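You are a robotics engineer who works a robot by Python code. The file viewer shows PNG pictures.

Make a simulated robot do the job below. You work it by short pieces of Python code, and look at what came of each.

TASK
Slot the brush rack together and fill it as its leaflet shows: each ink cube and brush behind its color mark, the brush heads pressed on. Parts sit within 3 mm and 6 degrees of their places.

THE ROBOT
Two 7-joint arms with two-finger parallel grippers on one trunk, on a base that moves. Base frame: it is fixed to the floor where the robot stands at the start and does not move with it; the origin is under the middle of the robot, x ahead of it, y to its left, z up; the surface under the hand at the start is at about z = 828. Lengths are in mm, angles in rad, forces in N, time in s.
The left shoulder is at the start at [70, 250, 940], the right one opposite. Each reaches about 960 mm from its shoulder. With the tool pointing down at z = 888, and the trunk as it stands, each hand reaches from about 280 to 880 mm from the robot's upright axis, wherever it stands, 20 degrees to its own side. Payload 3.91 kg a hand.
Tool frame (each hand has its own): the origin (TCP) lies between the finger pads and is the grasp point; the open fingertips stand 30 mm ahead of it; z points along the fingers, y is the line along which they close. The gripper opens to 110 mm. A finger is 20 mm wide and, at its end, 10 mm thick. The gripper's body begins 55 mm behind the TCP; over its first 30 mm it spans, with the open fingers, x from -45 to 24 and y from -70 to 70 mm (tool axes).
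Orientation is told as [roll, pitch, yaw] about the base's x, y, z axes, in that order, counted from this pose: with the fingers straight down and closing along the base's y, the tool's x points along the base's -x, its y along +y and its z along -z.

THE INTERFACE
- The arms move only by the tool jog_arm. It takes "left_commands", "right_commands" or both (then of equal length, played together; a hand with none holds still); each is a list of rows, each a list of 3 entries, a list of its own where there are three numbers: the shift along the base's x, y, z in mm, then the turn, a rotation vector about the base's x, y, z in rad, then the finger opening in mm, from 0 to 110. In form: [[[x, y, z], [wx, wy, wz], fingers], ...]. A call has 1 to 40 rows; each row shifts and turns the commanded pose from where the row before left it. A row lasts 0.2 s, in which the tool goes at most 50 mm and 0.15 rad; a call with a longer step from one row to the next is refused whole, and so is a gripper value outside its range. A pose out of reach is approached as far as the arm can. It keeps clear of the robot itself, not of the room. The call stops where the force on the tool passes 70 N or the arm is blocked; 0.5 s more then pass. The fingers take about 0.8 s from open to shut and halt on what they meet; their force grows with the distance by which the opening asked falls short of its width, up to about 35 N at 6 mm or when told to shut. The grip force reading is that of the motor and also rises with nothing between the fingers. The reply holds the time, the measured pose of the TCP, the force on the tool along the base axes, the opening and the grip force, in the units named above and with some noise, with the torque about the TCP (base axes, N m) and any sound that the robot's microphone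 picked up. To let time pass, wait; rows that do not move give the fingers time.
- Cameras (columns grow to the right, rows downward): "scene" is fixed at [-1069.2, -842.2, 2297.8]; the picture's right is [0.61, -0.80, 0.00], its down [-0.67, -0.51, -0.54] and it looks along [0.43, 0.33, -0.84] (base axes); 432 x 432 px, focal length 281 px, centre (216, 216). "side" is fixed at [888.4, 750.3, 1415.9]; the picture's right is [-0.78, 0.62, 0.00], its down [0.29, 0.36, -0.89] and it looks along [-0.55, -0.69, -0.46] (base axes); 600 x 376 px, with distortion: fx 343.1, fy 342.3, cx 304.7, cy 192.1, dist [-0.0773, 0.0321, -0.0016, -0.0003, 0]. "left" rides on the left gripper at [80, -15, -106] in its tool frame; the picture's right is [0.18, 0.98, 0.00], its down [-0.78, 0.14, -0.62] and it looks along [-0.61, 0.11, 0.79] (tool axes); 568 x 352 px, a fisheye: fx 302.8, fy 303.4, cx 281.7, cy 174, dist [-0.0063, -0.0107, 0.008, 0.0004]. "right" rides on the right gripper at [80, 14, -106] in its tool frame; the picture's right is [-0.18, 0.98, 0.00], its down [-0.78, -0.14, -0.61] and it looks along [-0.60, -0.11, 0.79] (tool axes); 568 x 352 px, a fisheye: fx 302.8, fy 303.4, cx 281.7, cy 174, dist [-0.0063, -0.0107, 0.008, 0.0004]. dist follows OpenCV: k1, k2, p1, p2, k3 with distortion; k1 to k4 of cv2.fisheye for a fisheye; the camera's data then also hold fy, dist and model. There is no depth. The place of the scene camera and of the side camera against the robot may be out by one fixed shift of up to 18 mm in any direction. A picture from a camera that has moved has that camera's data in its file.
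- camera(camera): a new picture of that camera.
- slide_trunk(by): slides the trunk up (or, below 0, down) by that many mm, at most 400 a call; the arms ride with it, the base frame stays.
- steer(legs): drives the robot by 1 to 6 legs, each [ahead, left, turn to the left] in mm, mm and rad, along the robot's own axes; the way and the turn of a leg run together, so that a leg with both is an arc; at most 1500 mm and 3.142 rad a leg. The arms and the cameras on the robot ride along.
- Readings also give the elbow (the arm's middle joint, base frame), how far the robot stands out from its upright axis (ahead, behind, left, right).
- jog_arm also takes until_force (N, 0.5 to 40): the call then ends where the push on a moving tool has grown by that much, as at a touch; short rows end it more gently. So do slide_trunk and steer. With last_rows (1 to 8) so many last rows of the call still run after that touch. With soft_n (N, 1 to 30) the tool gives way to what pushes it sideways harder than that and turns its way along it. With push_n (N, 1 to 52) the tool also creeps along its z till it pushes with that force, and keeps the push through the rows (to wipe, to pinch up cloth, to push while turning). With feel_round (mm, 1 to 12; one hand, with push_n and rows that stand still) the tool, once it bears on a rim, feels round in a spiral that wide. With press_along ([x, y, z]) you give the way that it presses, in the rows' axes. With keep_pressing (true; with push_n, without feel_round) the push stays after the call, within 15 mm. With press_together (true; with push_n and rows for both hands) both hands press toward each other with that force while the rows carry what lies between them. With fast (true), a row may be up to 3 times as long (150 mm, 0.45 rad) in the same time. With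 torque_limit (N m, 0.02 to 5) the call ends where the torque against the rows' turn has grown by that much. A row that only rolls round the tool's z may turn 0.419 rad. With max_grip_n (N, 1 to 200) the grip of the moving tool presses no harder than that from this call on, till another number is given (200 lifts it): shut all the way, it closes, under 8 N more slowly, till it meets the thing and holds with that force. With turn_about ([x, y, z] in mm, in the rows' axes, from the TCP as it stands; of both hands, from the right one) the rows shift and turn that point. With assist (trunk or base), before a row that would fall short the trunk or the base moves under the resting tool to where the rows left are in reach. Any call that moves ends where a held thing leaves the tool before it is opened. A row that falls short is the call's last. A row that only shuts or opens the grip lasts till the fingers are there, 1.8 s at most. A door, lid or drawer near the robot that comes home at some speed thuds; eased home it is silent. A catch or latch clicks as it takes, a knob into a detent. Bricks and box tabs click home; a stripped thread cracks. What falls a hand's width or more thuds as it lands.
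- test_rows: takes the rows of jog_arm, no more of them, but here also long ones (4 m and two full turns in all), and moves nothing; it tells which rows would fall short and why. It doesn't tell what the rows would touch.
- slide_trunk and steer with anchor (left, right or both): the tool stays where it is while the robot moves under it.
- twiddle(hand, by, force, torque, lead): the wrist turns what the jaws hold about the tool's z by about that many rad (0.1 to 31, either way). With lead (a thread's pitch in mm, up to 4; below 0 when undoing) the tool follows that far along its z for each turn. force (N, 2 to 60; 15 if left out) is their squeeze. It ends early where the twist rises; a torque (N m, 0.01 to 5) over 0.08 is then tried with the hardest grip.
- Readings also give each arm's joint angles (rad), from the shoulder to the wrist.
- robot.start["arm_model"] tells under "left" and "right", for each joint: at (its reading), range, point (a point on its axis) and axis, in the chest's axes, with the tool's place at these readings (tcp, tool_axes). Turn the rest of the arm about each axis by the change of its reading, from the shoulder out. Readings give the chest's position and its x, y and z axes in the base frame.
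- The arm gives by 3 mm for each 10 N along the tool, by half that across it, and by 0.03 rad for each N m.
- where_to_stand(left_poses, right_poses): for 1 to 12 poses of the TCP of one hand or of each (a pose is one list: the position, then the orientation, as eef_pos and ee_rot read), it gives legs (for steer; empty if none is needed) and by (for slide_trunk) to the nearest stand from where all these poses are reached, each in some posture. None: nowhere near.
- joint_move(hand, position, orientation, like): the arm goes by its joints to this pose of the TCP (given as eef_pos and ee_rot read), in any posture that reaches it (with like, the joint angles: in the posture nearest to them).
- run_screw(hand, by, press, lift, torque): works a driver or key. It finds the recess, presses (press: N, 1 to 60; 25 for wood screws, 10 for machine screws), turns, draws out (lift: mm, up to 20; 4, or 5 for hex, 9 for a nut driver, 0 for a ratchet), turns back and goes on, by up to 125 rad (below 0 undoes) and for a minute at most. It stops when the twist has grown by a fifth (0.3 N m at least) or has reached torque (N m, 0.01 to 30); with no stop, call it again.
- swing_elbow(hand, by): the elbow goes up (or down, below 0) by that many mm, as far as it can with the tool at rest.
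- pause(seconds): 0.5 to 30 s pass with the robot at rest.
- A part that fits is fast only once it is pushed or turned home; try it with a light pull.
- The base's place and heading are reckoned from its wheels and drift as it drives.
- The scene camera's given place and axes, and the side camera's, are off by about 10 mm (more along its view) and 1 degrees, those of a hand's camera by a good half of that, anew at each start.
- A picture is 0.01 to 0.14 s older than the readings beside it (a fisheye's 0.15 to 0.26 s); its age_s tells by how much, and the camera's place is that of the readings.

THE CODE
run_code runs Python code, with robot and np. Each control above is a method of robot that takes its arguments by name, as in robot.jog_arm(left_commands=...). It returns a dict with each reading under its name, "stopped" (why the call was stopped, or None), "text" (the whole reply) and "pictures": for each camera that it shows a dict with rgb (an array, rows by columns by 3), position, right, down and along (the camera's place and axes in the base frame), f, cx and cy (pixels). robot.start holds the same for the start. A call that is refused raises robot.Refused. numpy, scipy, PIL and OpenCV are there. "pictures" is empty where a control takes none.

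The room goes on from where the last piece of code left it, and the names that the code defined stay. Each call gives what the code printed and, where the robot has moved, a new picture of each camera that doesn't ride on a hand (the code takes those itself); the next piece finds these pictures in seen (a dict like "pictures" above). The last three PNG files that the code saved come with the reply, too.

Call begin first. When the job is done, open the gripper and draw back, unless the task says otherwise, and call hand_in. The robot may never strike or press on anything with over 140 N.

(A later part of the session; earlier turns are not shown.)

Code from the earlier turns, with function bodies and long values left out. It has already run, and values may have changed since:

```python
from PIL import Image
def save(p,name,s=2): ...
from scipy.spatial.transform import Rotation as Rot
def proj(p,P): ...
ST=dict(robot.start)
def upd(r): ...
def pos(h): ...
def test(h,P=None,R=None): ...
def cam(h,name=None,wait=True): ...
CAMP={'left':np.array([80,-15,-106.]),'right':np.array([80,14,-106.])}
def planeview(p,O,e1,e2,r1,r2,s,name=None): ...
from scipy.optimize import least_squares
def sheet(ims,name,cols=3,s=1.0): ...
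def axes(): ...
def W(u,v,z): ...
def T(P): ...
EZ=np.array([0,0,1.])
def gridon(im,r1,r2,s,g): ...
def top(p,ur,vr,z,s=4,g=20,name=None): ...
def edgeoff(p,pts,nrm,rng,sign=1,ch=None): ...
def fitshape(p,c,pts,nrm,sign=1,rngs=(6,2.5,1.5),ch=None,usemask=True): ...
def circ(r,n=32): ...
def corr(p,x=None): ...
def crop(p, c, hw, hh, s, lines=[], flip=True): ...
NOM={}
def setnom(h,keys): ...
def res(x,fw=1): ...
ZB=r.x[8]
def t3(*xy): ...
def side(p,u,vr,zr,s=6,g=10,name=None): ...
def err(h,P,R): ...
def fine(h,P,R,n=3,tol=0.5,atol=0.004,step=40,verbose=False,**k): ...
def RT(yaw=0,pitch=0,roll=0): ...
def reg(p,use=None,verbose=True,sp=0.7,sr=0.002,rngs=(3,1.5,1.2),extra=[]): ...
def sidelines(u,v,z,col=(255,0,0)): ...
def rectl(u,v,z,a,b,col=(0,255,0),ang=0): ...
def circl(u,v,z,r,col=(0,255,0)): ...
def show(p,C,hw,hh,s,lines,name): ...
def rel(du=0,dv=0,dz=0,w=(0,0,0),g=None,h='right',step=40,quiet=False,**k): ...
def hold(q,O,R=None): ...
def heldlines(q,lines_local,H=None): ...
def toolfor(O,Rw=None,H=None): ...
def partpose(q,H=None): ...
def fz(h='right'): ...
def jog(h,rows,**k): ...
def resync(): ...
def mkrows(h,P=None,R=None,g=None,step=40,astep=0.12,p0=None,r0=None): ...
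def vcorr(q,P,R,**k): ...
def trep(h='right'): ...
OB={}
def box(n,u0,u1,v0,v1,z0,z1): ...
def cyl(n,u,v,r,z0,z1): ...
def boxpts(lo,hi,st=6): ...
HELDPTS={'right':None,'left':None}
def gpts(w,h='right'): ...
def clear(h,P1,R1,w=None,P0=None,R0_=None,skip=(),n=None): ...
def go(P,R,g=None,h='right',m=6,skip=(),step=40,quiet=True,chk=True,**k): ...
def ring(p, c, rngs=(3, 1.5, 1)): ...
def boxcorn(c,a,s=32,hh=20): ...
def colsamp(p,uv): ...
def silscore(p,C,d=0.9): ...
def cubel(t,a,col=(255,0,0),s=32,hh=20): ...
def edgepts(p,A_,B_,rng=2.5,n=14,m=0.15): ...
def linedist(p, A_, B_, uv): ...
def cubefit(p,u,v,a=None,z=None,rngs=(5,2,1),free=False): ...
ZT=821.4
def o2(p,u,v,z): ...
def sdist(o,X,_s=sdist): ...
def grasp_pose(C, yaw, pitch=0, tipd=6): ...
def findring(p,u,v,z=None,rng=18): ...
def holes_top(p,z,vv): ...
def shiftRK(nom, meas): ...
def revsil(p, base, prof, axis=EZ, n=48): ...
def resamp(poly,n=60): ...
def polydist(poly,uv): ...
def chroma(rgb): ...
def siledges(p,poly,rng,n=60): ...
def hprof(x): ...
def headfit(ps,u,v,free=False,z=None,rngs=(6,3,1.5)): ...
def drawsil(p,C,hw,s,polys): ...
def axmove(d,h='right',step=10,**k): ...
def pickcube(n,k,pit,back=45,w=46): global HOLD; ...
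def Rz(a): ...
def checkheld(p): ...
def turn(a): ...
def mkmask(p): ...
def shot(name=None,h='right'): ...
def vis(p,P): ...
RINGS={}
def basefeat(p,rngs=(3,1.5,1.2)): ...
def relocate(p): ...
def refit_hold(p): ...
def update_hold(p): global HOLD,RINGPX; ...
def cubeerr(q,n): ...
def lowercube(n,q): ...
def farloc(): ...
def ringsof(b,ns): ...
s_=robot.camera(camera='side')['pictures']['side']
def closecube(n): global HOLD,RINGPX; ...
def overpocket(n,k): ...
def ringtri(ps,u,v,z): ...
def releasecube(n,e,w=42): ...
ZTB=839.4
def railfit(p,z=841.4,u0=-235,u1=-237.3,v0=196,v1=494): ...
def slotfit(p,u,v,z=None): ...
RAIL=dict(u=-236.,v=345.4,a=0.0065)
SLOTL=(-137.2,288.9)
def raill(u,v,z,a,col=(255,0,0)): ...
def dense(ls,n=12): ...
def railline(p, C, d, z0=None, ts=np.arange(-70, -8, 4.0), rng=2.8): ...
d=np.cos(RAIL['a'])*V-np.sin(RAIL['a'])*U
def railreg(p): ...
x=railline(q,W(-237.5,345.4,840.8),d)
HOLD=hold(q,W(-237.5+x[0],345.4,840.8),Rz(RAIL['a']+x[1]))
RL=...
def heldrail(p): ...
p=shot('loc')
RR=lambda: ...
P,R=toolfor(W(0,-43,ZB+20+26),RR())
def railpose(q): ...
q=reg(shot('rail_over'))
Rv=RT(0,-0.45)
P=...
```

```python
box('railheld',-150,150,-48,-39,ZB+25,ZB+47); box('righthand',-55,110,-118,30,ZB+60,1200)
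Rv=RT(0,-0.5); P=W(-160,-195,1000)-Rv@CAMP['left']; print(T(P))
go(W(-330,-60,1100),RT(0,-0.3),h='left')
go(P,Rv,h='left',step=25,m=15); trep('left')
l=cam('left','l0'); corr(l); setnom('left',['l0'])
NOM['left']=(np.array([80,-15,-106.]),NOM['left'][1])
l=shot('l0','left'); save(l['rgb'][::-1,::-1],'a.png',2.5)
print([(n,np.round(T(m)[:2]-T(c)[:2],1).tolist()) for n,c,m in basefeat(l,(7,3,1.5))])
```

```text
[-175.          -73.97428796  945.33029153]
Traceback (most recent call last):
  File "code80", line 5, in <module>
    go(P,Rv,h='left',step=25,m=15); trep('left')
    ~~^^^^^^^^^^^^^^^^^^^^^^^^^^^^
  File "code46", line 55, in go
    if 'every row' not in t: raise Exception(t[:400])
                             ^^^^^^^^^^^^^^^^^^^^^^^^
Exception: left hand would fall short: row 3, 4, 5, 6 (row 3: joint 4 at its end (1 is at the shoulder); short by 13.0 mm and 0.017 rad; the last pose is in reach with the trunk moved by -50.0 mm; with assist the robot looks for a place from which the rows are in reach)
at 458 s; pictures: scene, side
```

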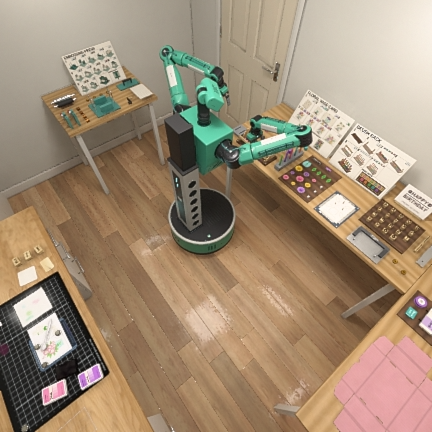

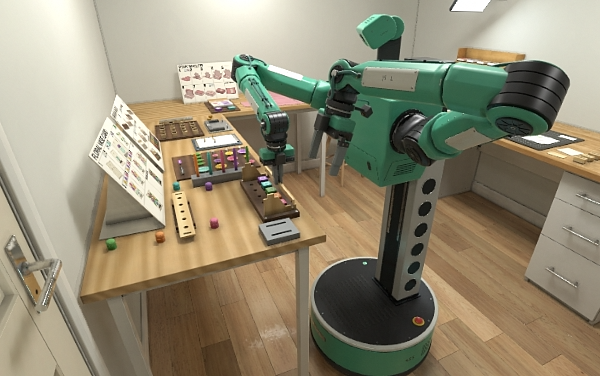

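```python
for pit,C in((-0.35,W(-155,-170,1005)),(-0.25,W(-150,-150,1020))):
    Rv=RT(0,pit); P=C-Rv@CAMP['left']; print(T(P),clear('left',P,Rv),test('left',P,Rv)[:200])
    if 'every' in test('left',P,Rv): break
go(P,Rv,h='left',step=25,m=15); trep('left')
l=cam('left','l0'); corr(l); setnom('left',['l0'])
NOM['left']=(np.array([80,-15,-106.]),NOM['left'][1])
l=shot('l0','left'); save(l['rgb'][::-1,::-1],'a.png',2.5)
print([(n,np.round(T(m)[:2]-T(c)[:2],1).tolist()) for n,c,m in basefeat(l,(7,3,1.5))])
```

```text
[-170.          -58.50301538  932.85831703] [('finger:railheld', 17.3), ('finger:sideL_sl1', 41.7), ('finger:leaf', 383.6), ('body:leaf', 425.3)] every row is in reach
left uvz [-171.9  -58.9  935.3] rpy [-0.002 -0.349  0.004] F [-0.1 -0.5  0.5] T [-0.02 -0.01  0.01] w 110.3 gf 0.0 stop None
[('h1', [1.9, -2.3])]
at 462 s; pictures: scene, side, a.png
```

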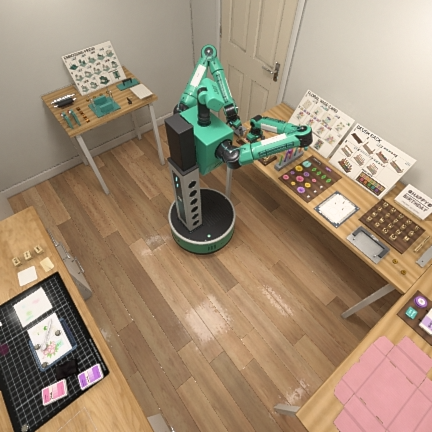

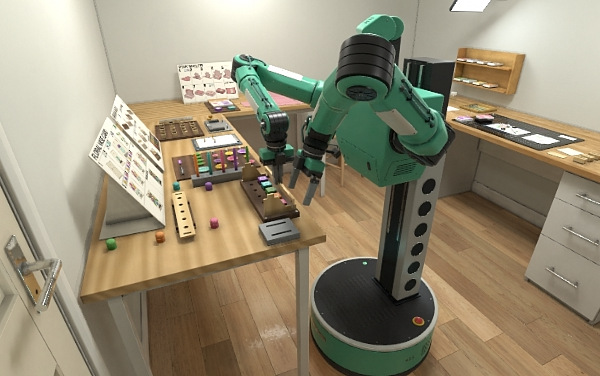

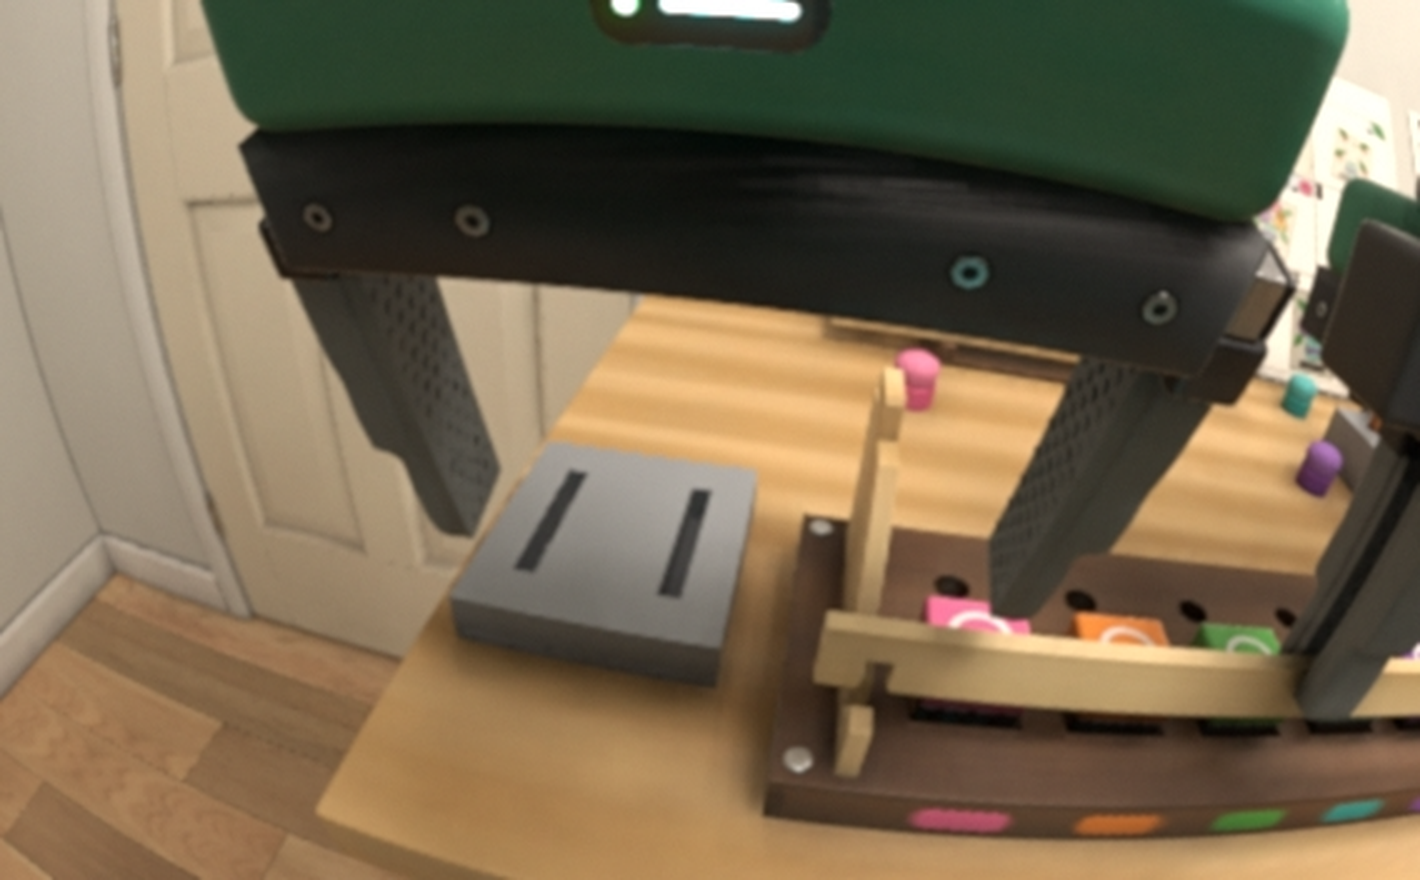

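```python
OB.pop('railheld'); OB.pop('righthand')
def front(p,v,ur,zr,s=10,g=5):
    U,V=axes(); im=planeview(p,W(0,v,ZB),U,EZ,ur,zr,s)
    return gridon(im,ur,zr,s,g) if g else im
q=reg(shot(),verbose=False); rp=railpose(q); print(rp)
rel(-rp[1][0]*0.8,(-43-rp[1][1])*0.8,-4,w=(0,0,0.003))
q=reg(shot(),verbose=False); rp=railpose(q); print(rp)
l=shot('l1','left')
sheet([front(l,-46,(-160,-110),(-15,50),12),top(l,(-160,-110),(-75,-10),ZB+20,12,5)],'a.png',2)
```

```text
[array([-133.01,  -43.07,   26.44]), array([  1.98, -43.59,  25.85]), array([136.98, -44.11,  25.25])]
right uvz [ -2.2 -41.6 900.2] rpy [-0.005  0.009  1.58 ] F [ 0.8 -0.5  0.3] T [-0.   -0.02 -0.01] w 5.3 gf 35.4 stop None
[array([-136.51,  -43.04,   22.16]), array([ -1.51, -42.38,  22.03]), array([133.49, -41.73,  21.9 ])]
at 465 s; pictures: scene, side, a.png
```

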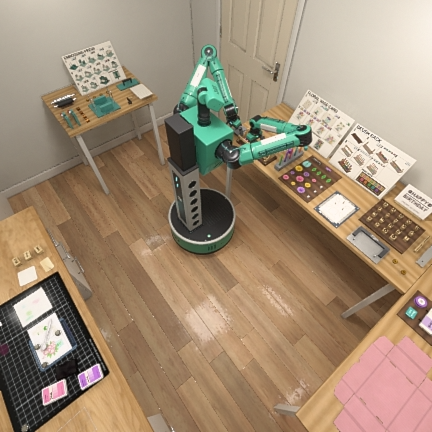

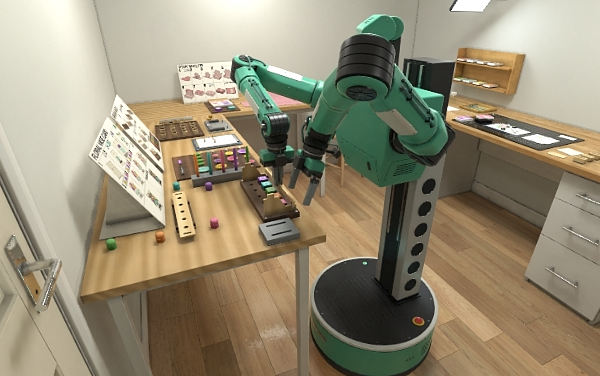

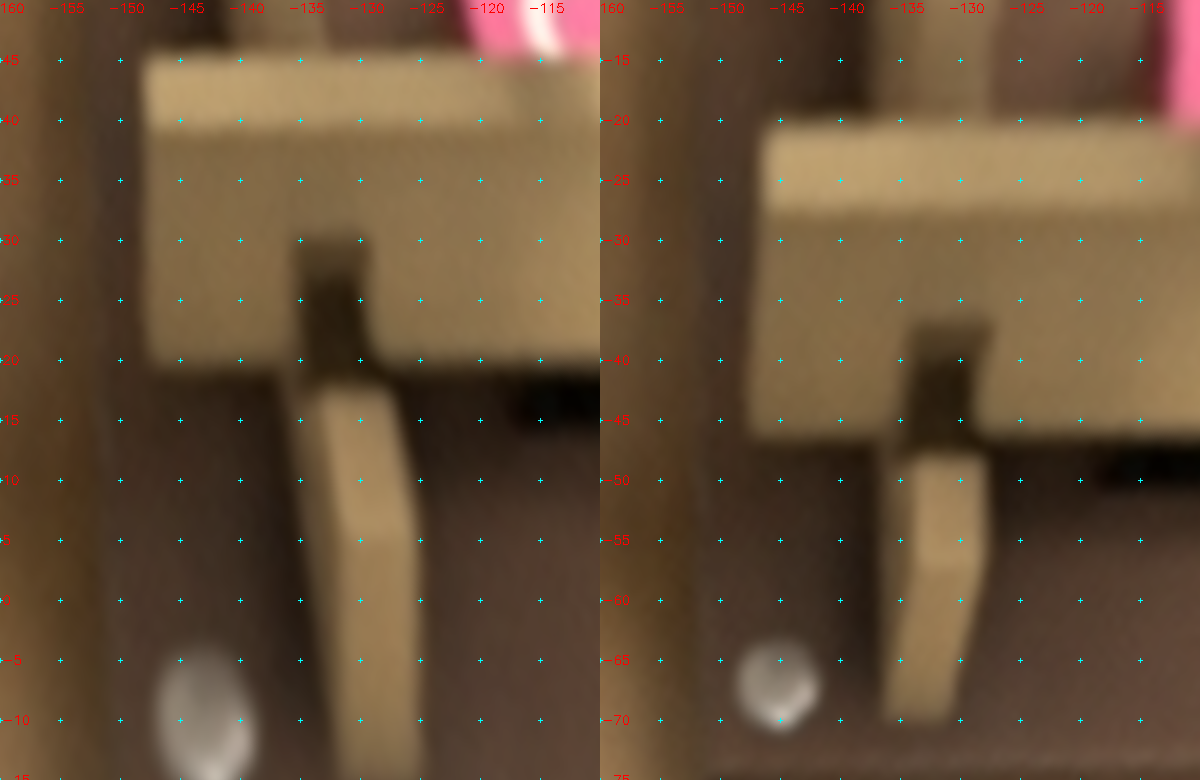

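```python
def trimrail(n=6,h=None):
    for i in range(n):
        q=reg(shot(),verbose=False); rp=railpose(q); du=rp[1][0]; dv=rp[1][1]+43; da=(rp[2][1]-rp[0][1])/270
        print(np.round([du,dv,da*135,rp[0][2],rp[2][2]],2))
        if abs(du)<0.45 and abs(dv)+abs(da*135)<0.6: break
        rel(-du*0.7,-dv*0.7,0,w=(0,0,-da*0.7 if abs(da)>0.003 else 0),quiet=True)
    return q,rp
q,rp=trimrail()
tipz=q['tcp'][2]-30-ZB; print('tip h',tipz)
rel(dz=-(tipz-20.8),step=1,until_force=3)
q=reg(shot(),verbose=False); rp=railpose(q); print(rp,'tip h',q['tcp'][2]-30-ZB,fz())
l=shot('l2','left')
sheet([front(l,-46,(-160,-110),(-15,50),12),front(l,-46,(-30,30),(-15,50),12)],'a.png',2)
```

```text
[-1.49  0.61  0.67 22.18 21.92]
[-0.05  1.23 -0.62 22.63 22.11]
[-0.2  -0.16  0.68 21.96 21.67]
[ 0.13 -0.56 -0.59 22.46 22.13]
[-0.52 -0.27  0.65 22.42 22.06]
[ 0.48  0.18 -0.54 22.47 22.  ]
tip h 31.742185801315145
right uvz [ -1.3 -42.  889.8] rpy [0.003 0.008 1.571] F [ 0.1  0.2 -0.6] T [ 0.01 -0.06  0.01] w 5.3 gf 35.4 stop None
[array([-135.3 ,  -42.38,   11.62]), array([ -0.3, -42.9,  11.4]), array([134.7 , -43.42,  11.19])] tip h 20.910483461434296 [ 0.3 -0.2 -0.1]
at 475 s; pictures: scene, side, a.png
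```

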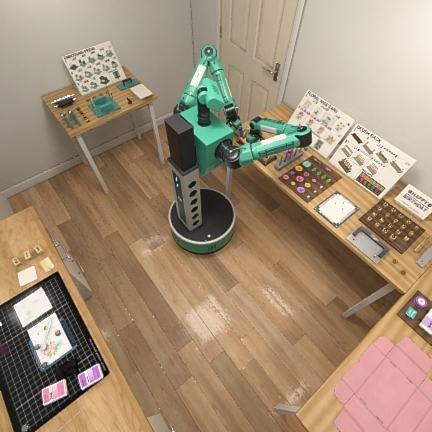

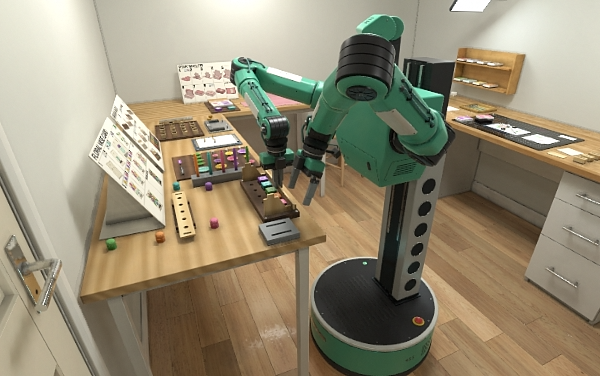

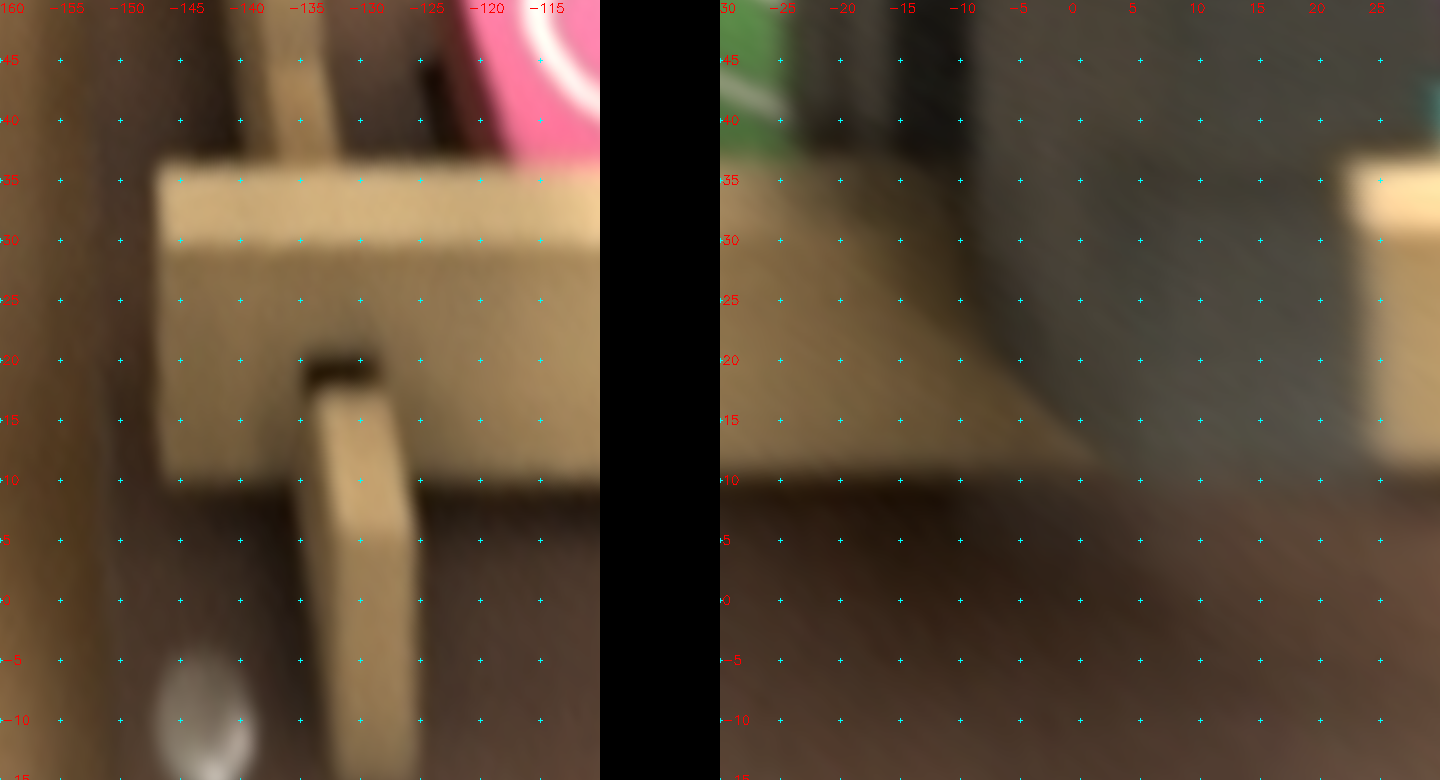

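```python
rel(dz=-3,step=0.5,until_force=2)
q=reg(shot(),verbose=False); rp=railpose(q); print(rp,'tip h',q['tcp'][2]-30-ZB,fz())
la=shot('l3','left')
tip=q['tcp'][2]-30-ZB
if tip<19.8: rel(dz=0.6,quiet=True)
rel(g=9.5); upd(robot.pause(seconds=1)); trep()
l=shot('l4','left'); q=reg(shot('rail_rel'))
sheet([front(la,-46,(-160,-60),(-15,45),8),front(l,-46,(-160,-60),(-15,45),8)],'a.png',2)
save(l['rgb'][::-1,::-1],'b.png',2.5)
```

```text
right uvz [ -0.9 -41.9 889.7] rpy [0.003 0.01  1.573] F [-0.2 -0.5  0.4] T [0. 0. 0.] w 5.3 gf 34.9 stop stopped in row 4 (right hand): the force on the tool changed by as much as was asked; the 
[array([-135.68,  -42.58,   10.82]), array([ -0.68, -43.1 ,  10.63]), array([134.32, -43.63,  10.44])] tip h 20.13511437303214 [0.2 0.2 0. ]
right uvz [  0.5 -43.2 889.4] rpy [0.004 0.007 1.579] F [-0.  -0.3 -0.1] T [ 0.01 -0.04 -0.03] w 10.1 gf 0.2 stop None
right uvz [  0.5 -43.3 889.5] rpy [0.002 0.007 1.579] F [ 0.6 -0.2  0.6] T [-0.01 -0.    0.01] w 10.1 gf 0.0 stop None
feat [('h1', [0.3, -0.7]), ('h2', [0.2, -0.6]), ('h3', [0.3, -0.5]), ('r_teal', [0.4, -0.7])]
true tcp [  0.09 -42.61 889.34] d [-0.39  0.76 -0.16] [ 0.0005  0.0005 -0.0004] rms px 0.07
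at 480 s; pictures: scene, side, a.png, b.png
```

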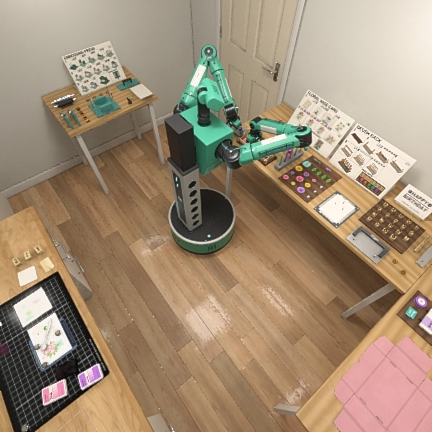

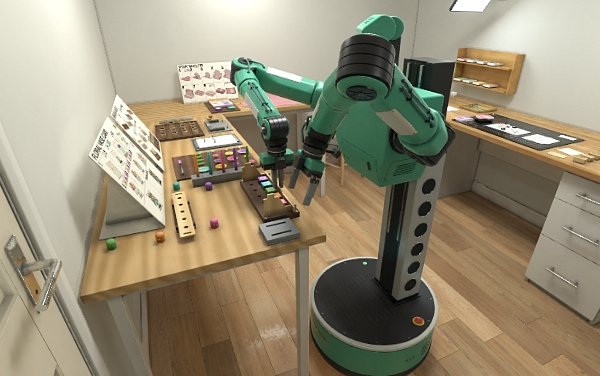

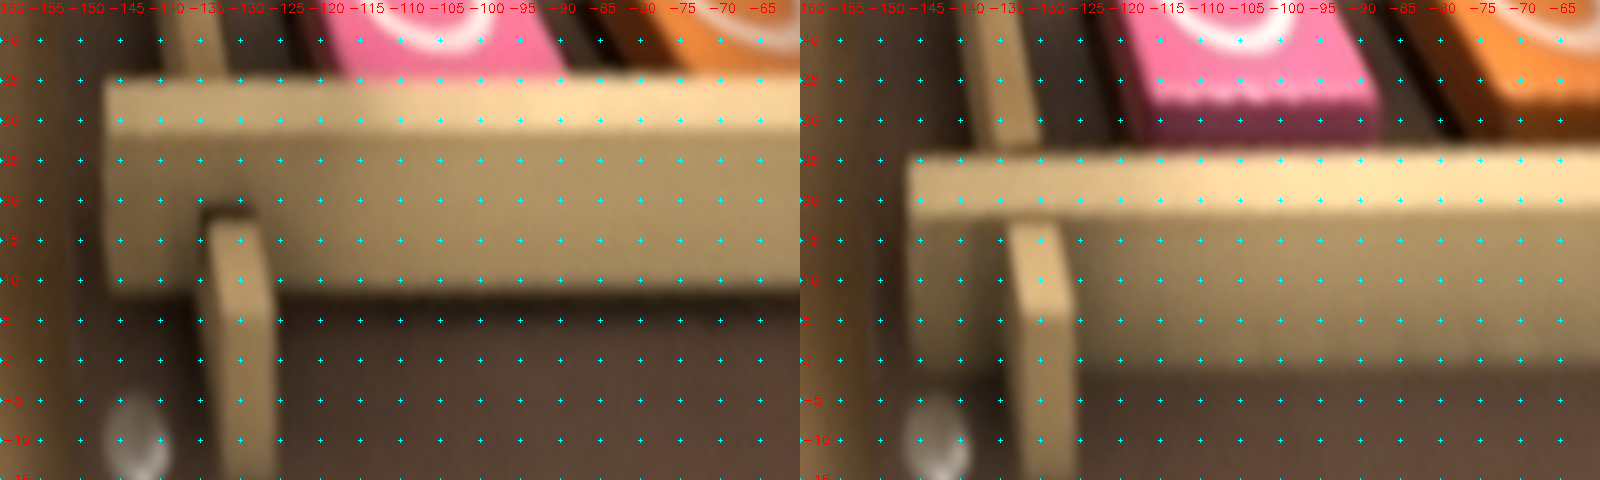

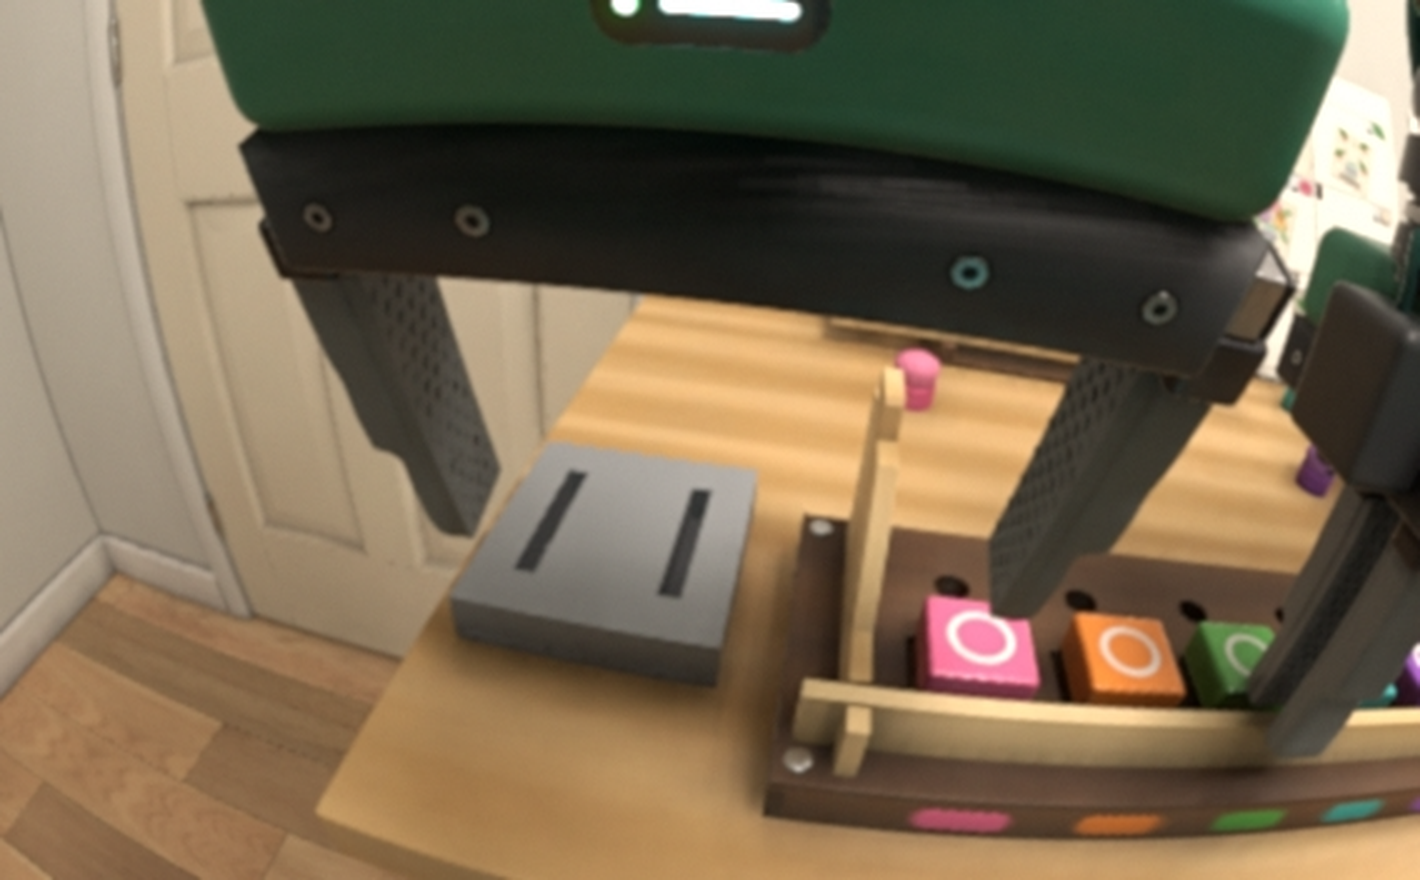

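```python
HELDPTS['right']=None
rel(dz=25,step=8,quiet=True)
box('rail',-149,149,-46.5,-39.5,ZB,ZB+20)
go(W(-330,-40,1080),RT(0,-0.2),h='left',step=30); go(W(-520,-30,1240),RT(0,0),h='left')
rel(g=0,max_grip_n=10,quiet=True)
for u in(105,-105):
    go(W(u,-44.5,ZB+20+30+14),RT(np.pi/2,0),step=30)
    q=reg(shot(),verbose=False); e=T(q['tcp']); rel(0,-44.5-e[1],0,quiet=True)
    rel(dz=-22,step=1.5,until_force=14)
    q=reg(shot(),verbose=False); print(u,'tip h',np.round(T(q['tcp'])-[0,0,30+ZB],2))
    rel(dz=16,step=8,quiet=True)
rel(dz=70,g=60,max_grip_n=200,quiet=True)
go(W(0,-75,985),RT(0,-0.3),g=110); q=reg(shot('chk4'))
show(q,W(0,-16,ZB+10),200,80,4,[],'a.png')
sheet([front(q,-46,(-160,-110),(-10,35),12),front(q,-46,(110,160),(-10,35),12)],'b.png',2)
```

```text
right uvz [104.  -43.2 890. ] rpy [0.001 0.001 1.57 ] F [0.2 1.1 2.9] T [0.04 0.01 0.  ] w 0.0 gf 17.5 stop stopped in row 15 (right hand): the force on the tool changed by as much as was asked; the
105 tip h [104.09 -43.53  20.44]
right uvz [-103.6  -44.8  889.9] rpy [-0.005  0.     1.571] F [ 0.2 -0.   1.2] T [ 0.02 -0.    0.02] w 0.0 gf 18.0 stop stopped in row 14 (right hand): the force on the tool changed by as much as was asked; the
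-105 tip h [-103.4   -45.1    20.72]
feat [('h1', [-0.3, 1.2]), ('h2', [-0.3, 1.4]), ('h3', [-0.3, 1.7]), ('h4', [0.0, 1.9]), ('r_purple', [-0.0, 1.8]), ('r_teal', [-0.1, 1.6]), ('r_green', [-0.5, 2.4]), ('r_orange', [-0.3, 1.4]), ('r_pink', [-0.5, 1.2])]
true tcp [  0.75 -74.39 985.84] d [ 0.44 -1.15 -0.46] [ 0.0013 -0.0003 -0.0013] rms px 0.2
at 507 s; pictures: scene, side, a.png, b.png
```

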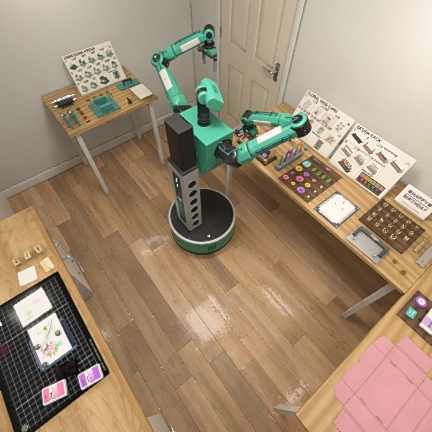

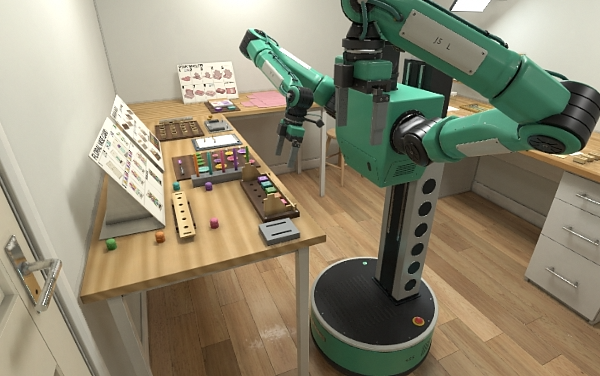

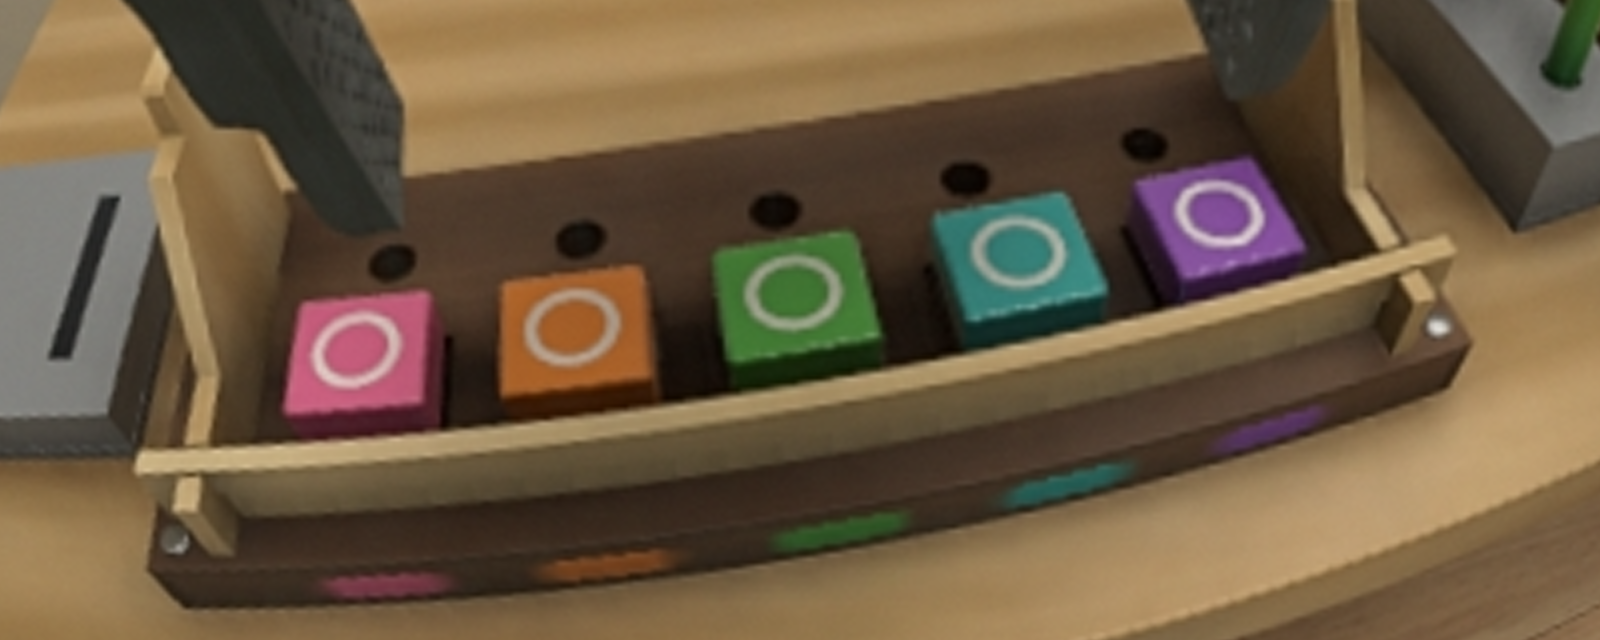

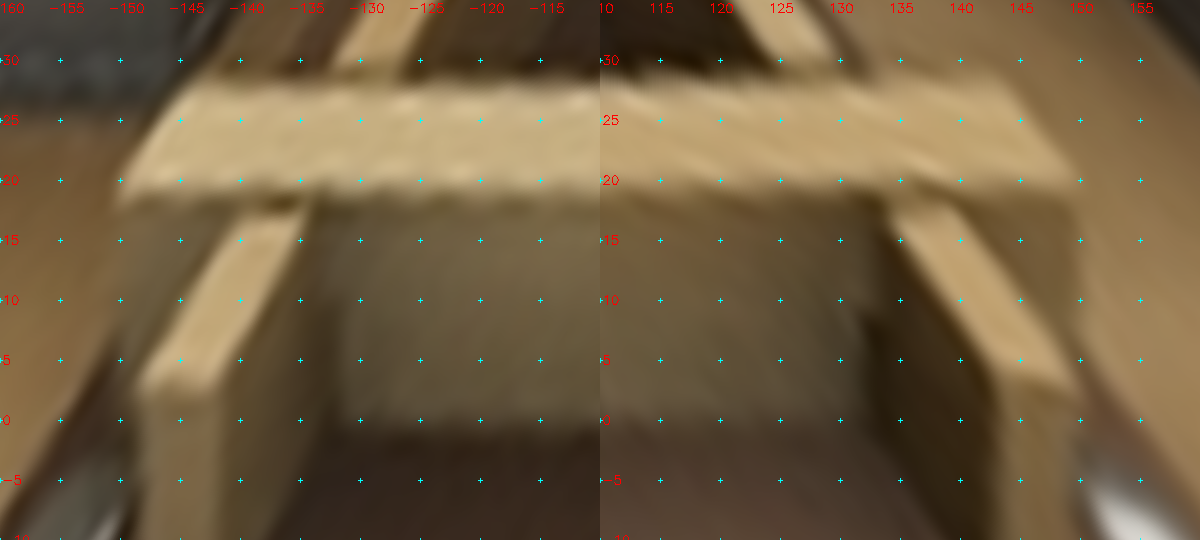

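```python
RINGS.pop('r_green'); ims=[]
for u in(-135,135):
    go(W(u+15,28+15,1000),RT(0,0.25)); k=reg(shot('tab%d'%u),verbose=False); ims.append(top(k,(u-15,u+15),(5,55),ZB+74,12,5))
    t=ring(k,W(0,-15,ZB+19.3))[0] if vis(k,W(0,-15,ZB+19.3)+circ(12)[0]).all() else None
    if t is not None: print(T(t)); RINGS['r_green']=(T(t)[0],T(t)[1],ZB+19.3)
sheet(ims,'a.png',2)
go(W(0,180,950),RT(0,-0.35)); tb0=shot('tb0')
show(tb0,W(0,288,832),200,60,4,[],'b.png')
go(W(0,270,1000),RT(0,0.1)); tb1=shot('tb1'); print(holes_top(tb0,ZTB,288.5),holes_top(tb1,ZTB,288.5))
top(tb1,(-165,165),(240,340),ZTB,4.8,10,'c.png');
```

```text
[ -0.93517355 -15.01226636 858.62868089]
[ -0.86244654 -14.97148142 858.62868089]
[None, [-52.6, 292.8], [-2.3, 293.1], [47.9, 293.2], [98.2, 293.3]] [[-102.6, 290.8], [-52.5, 290.9], [-2.3, 291.0], [47.8, 291.3], [97.8, 291.4]]
at 515 s; pictures: scene, side, a.png, b.png, c.png
```

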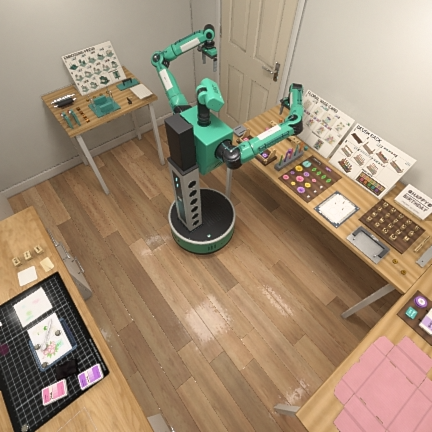

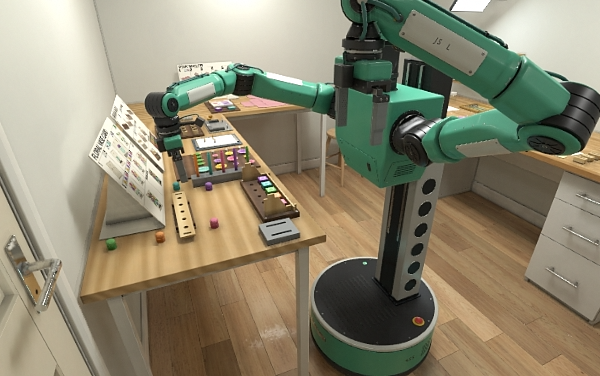

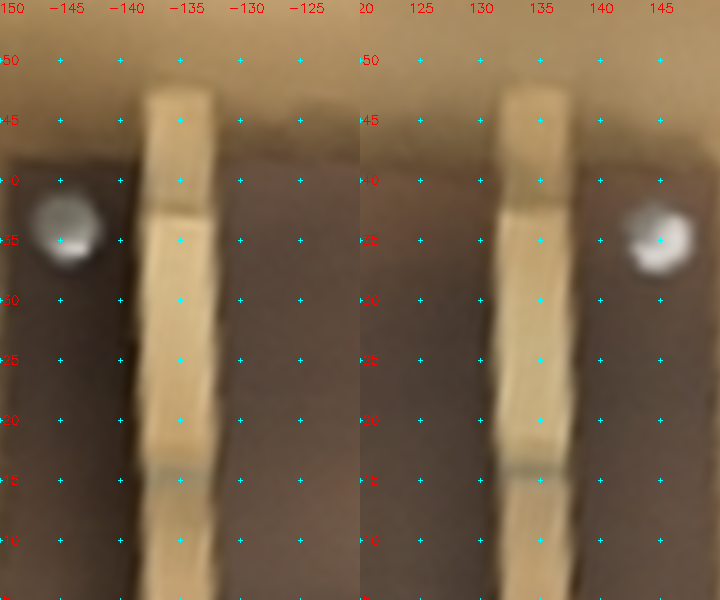

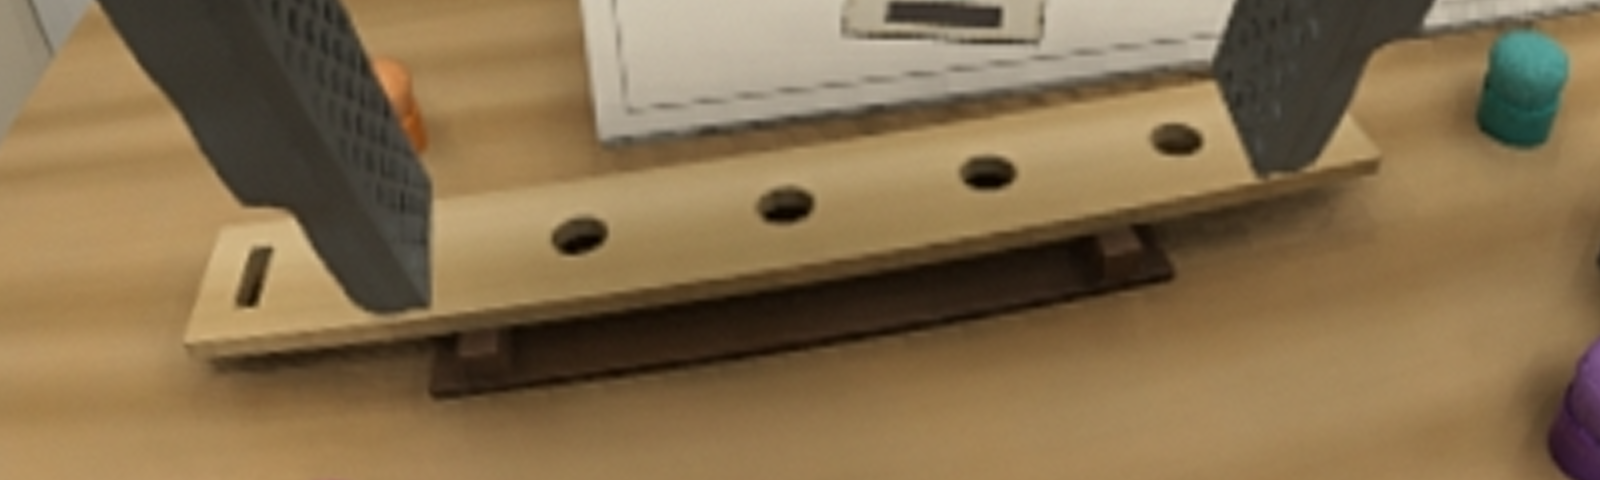

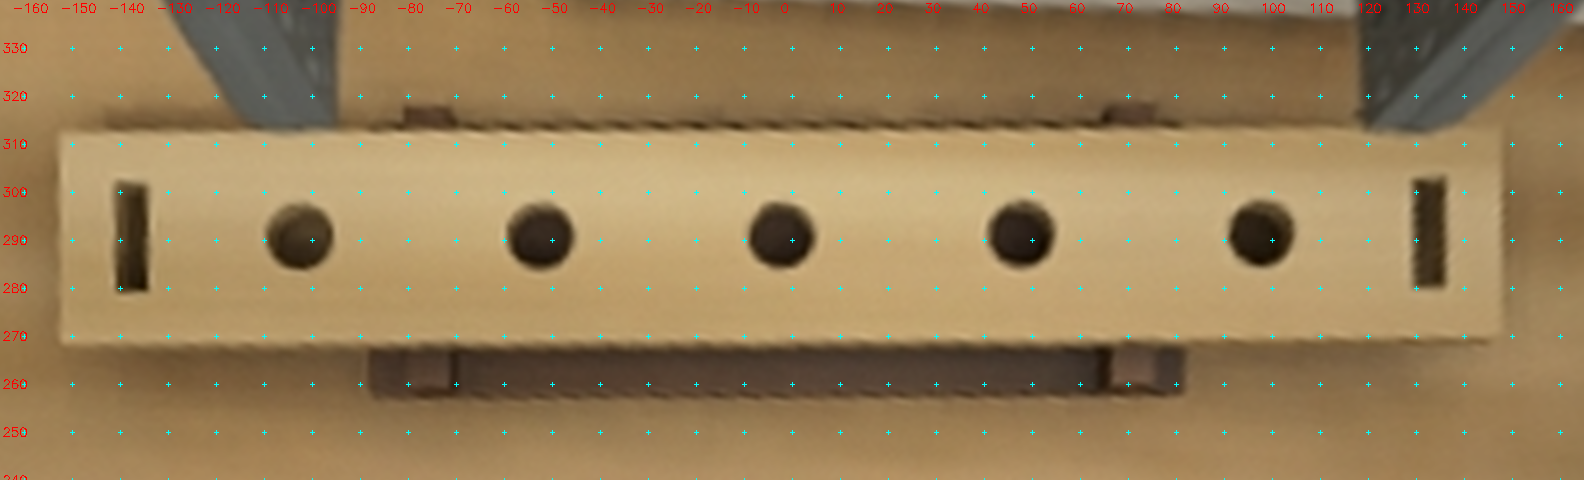

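```python
box('topbar',-153,148,268,314,ZT+10,841.5); box('rest',-95,90,258,324,ZT,826)
TBP=np.array([-2.4,291.0,840.3,0.003])
def barfit(p,O,Rw,verbose=True,free_tilt=False,rng=(3,1.5,1.2)):
    # pose of the bar's top face from its holes and long edges; returns shift (in bar axes) and rotation
    p=dict(p); p['held']=None; p['mask']=mkmask(p); ob=[]
    for i in range(5):
        c=O+Rw[:,0]*(i-2)*50; r=fitshape(p,c,*circ(6.8),rngs=rng)
        if r and r[2]<0.2 and abs(r[1])<0.6: ob.append((i,proj(p,r[0]),r[1]))
    E=[]
    for s in(1,-1):
        ts=np.arange(-140,141,4.); pts=O+ts[:,None]*Rw[:,0]+s*22*Rw[:,1]; ok=vis(p,pts+s*Rw[:,1]*2)&vis(p,pts-s*Rw[:,1]*2)&(np.abs(np.abs(ts)-75)>9)
        pts=pts[ok]
        if len(pts)>3:
            o,g=edgeoff(p,pts,np.tile(s*Rw[:,1],(len(pts),1)),rng[0]*0.7,-1); E.append((s,proj(p,pts+o[:,None]*s*Rw[:,1])))
    def pose(x): return O+Rw@x[:3],Rw@Rot.from_rotvec(x[3:]).as_matrix()
    def res(x):
        o,R=pose(x); r=[(proj(p,o+R[:,0]*(i-2)*50)-uv)/0.1 for i,uv,b in ob]
        r+=[linedist(p,o-150*R[:,0]+s*22*R[:,1],o+150*R[:,0]+s*22*R[:,1],uv)/0.5 for s,uv in E]
        return np.r_[np.concatenate(r),x[:3]/5,x[3]/0.002,x[4]/(0.05 if free_tilt else 0.002),x[5]/0.05]
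    r=least_squares(res,np.zeros(6),loss='soft_l1',x_scale=[1,1,1,.01,.01,.01])
    if verbose: print('holes',[(i,round(b,2)) for i,uv,b in ob],'edges',[len(e[1]) for e in E],'x',np.round(r.x,4),'cost',round(r.cost,1))
    return pose(r.x)
def barl(O,Rw,col=(255,0,0)):
    a=np.linspace(0,2*np.pi,25); f=lambda L:O+np.asarray(L,float)@Rw.T
    return dense([(f([[-150,-22,0],[150,-22,0],[150,22,0],[-150,22,0],[-150,-22,0]]),col)])+[(f(np.c_[(i-2)*50+6.8*np.cos(a),6.8*np.sin(a),0*a]),col) for i in range(5)]
go(W(-2.4,285,1000),RT(np.pi/2,0),g=58)
go(W(-2.4,291,905),RT(np.pi/2+0.003,0))
p=shot(); O,Rw=barfit(p,W(*TBP[:3]),Rz(TBP[3])); print(T(O)); U,V=axes(); ab=np.arctan2(Rw[:,0]@V,Rw[:,0]@U); print(ab)
t=T(O); vcorr(p,W(t[0],t[1],t[2]+18.5),RT(np.pi/2+ab),step=4,until_force=4)
p=shot(); O,Rw=barfit(p,O,Rw); print(T(O),'in tool',p['R'].T@(O-p['tcp']))
show(p,O,150,95,4.5,barl(O,Rw),'a.png');
```

```text
holes [(1, np.float64(0.1)), (2, np.float64(0.17)), (3, np.float64(0.15))] edges [38, 37] x [ 0.1205 -1.9544  0.3653  0.0006 -0.0003 -0.0018] cost 18.0
[ -2.27364896 289.04597024 840.66534975]
0.001239512102067122
right uvz [ -2.3 289.6 857.3] rpy [-0.002  0.002  1.574] F [ 0.  -0.5 -0.2] T [0.02 0.01 0.01] w 58.1 gf 0.1 stop None
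holes [(2, np.float64(0.11)), (3, np.float64(0.09))] edges [30, 29] x [-0.1728  1.3978 -1.6106 -0.0002 -0.0001  0.0007] cost 2.9
[ -2.44779489 290.44442929 839.05547365] in tool [ 0.52185532 -0.81800449 17.34727546]
at 523 s; pictures: scene, side, a.png
```

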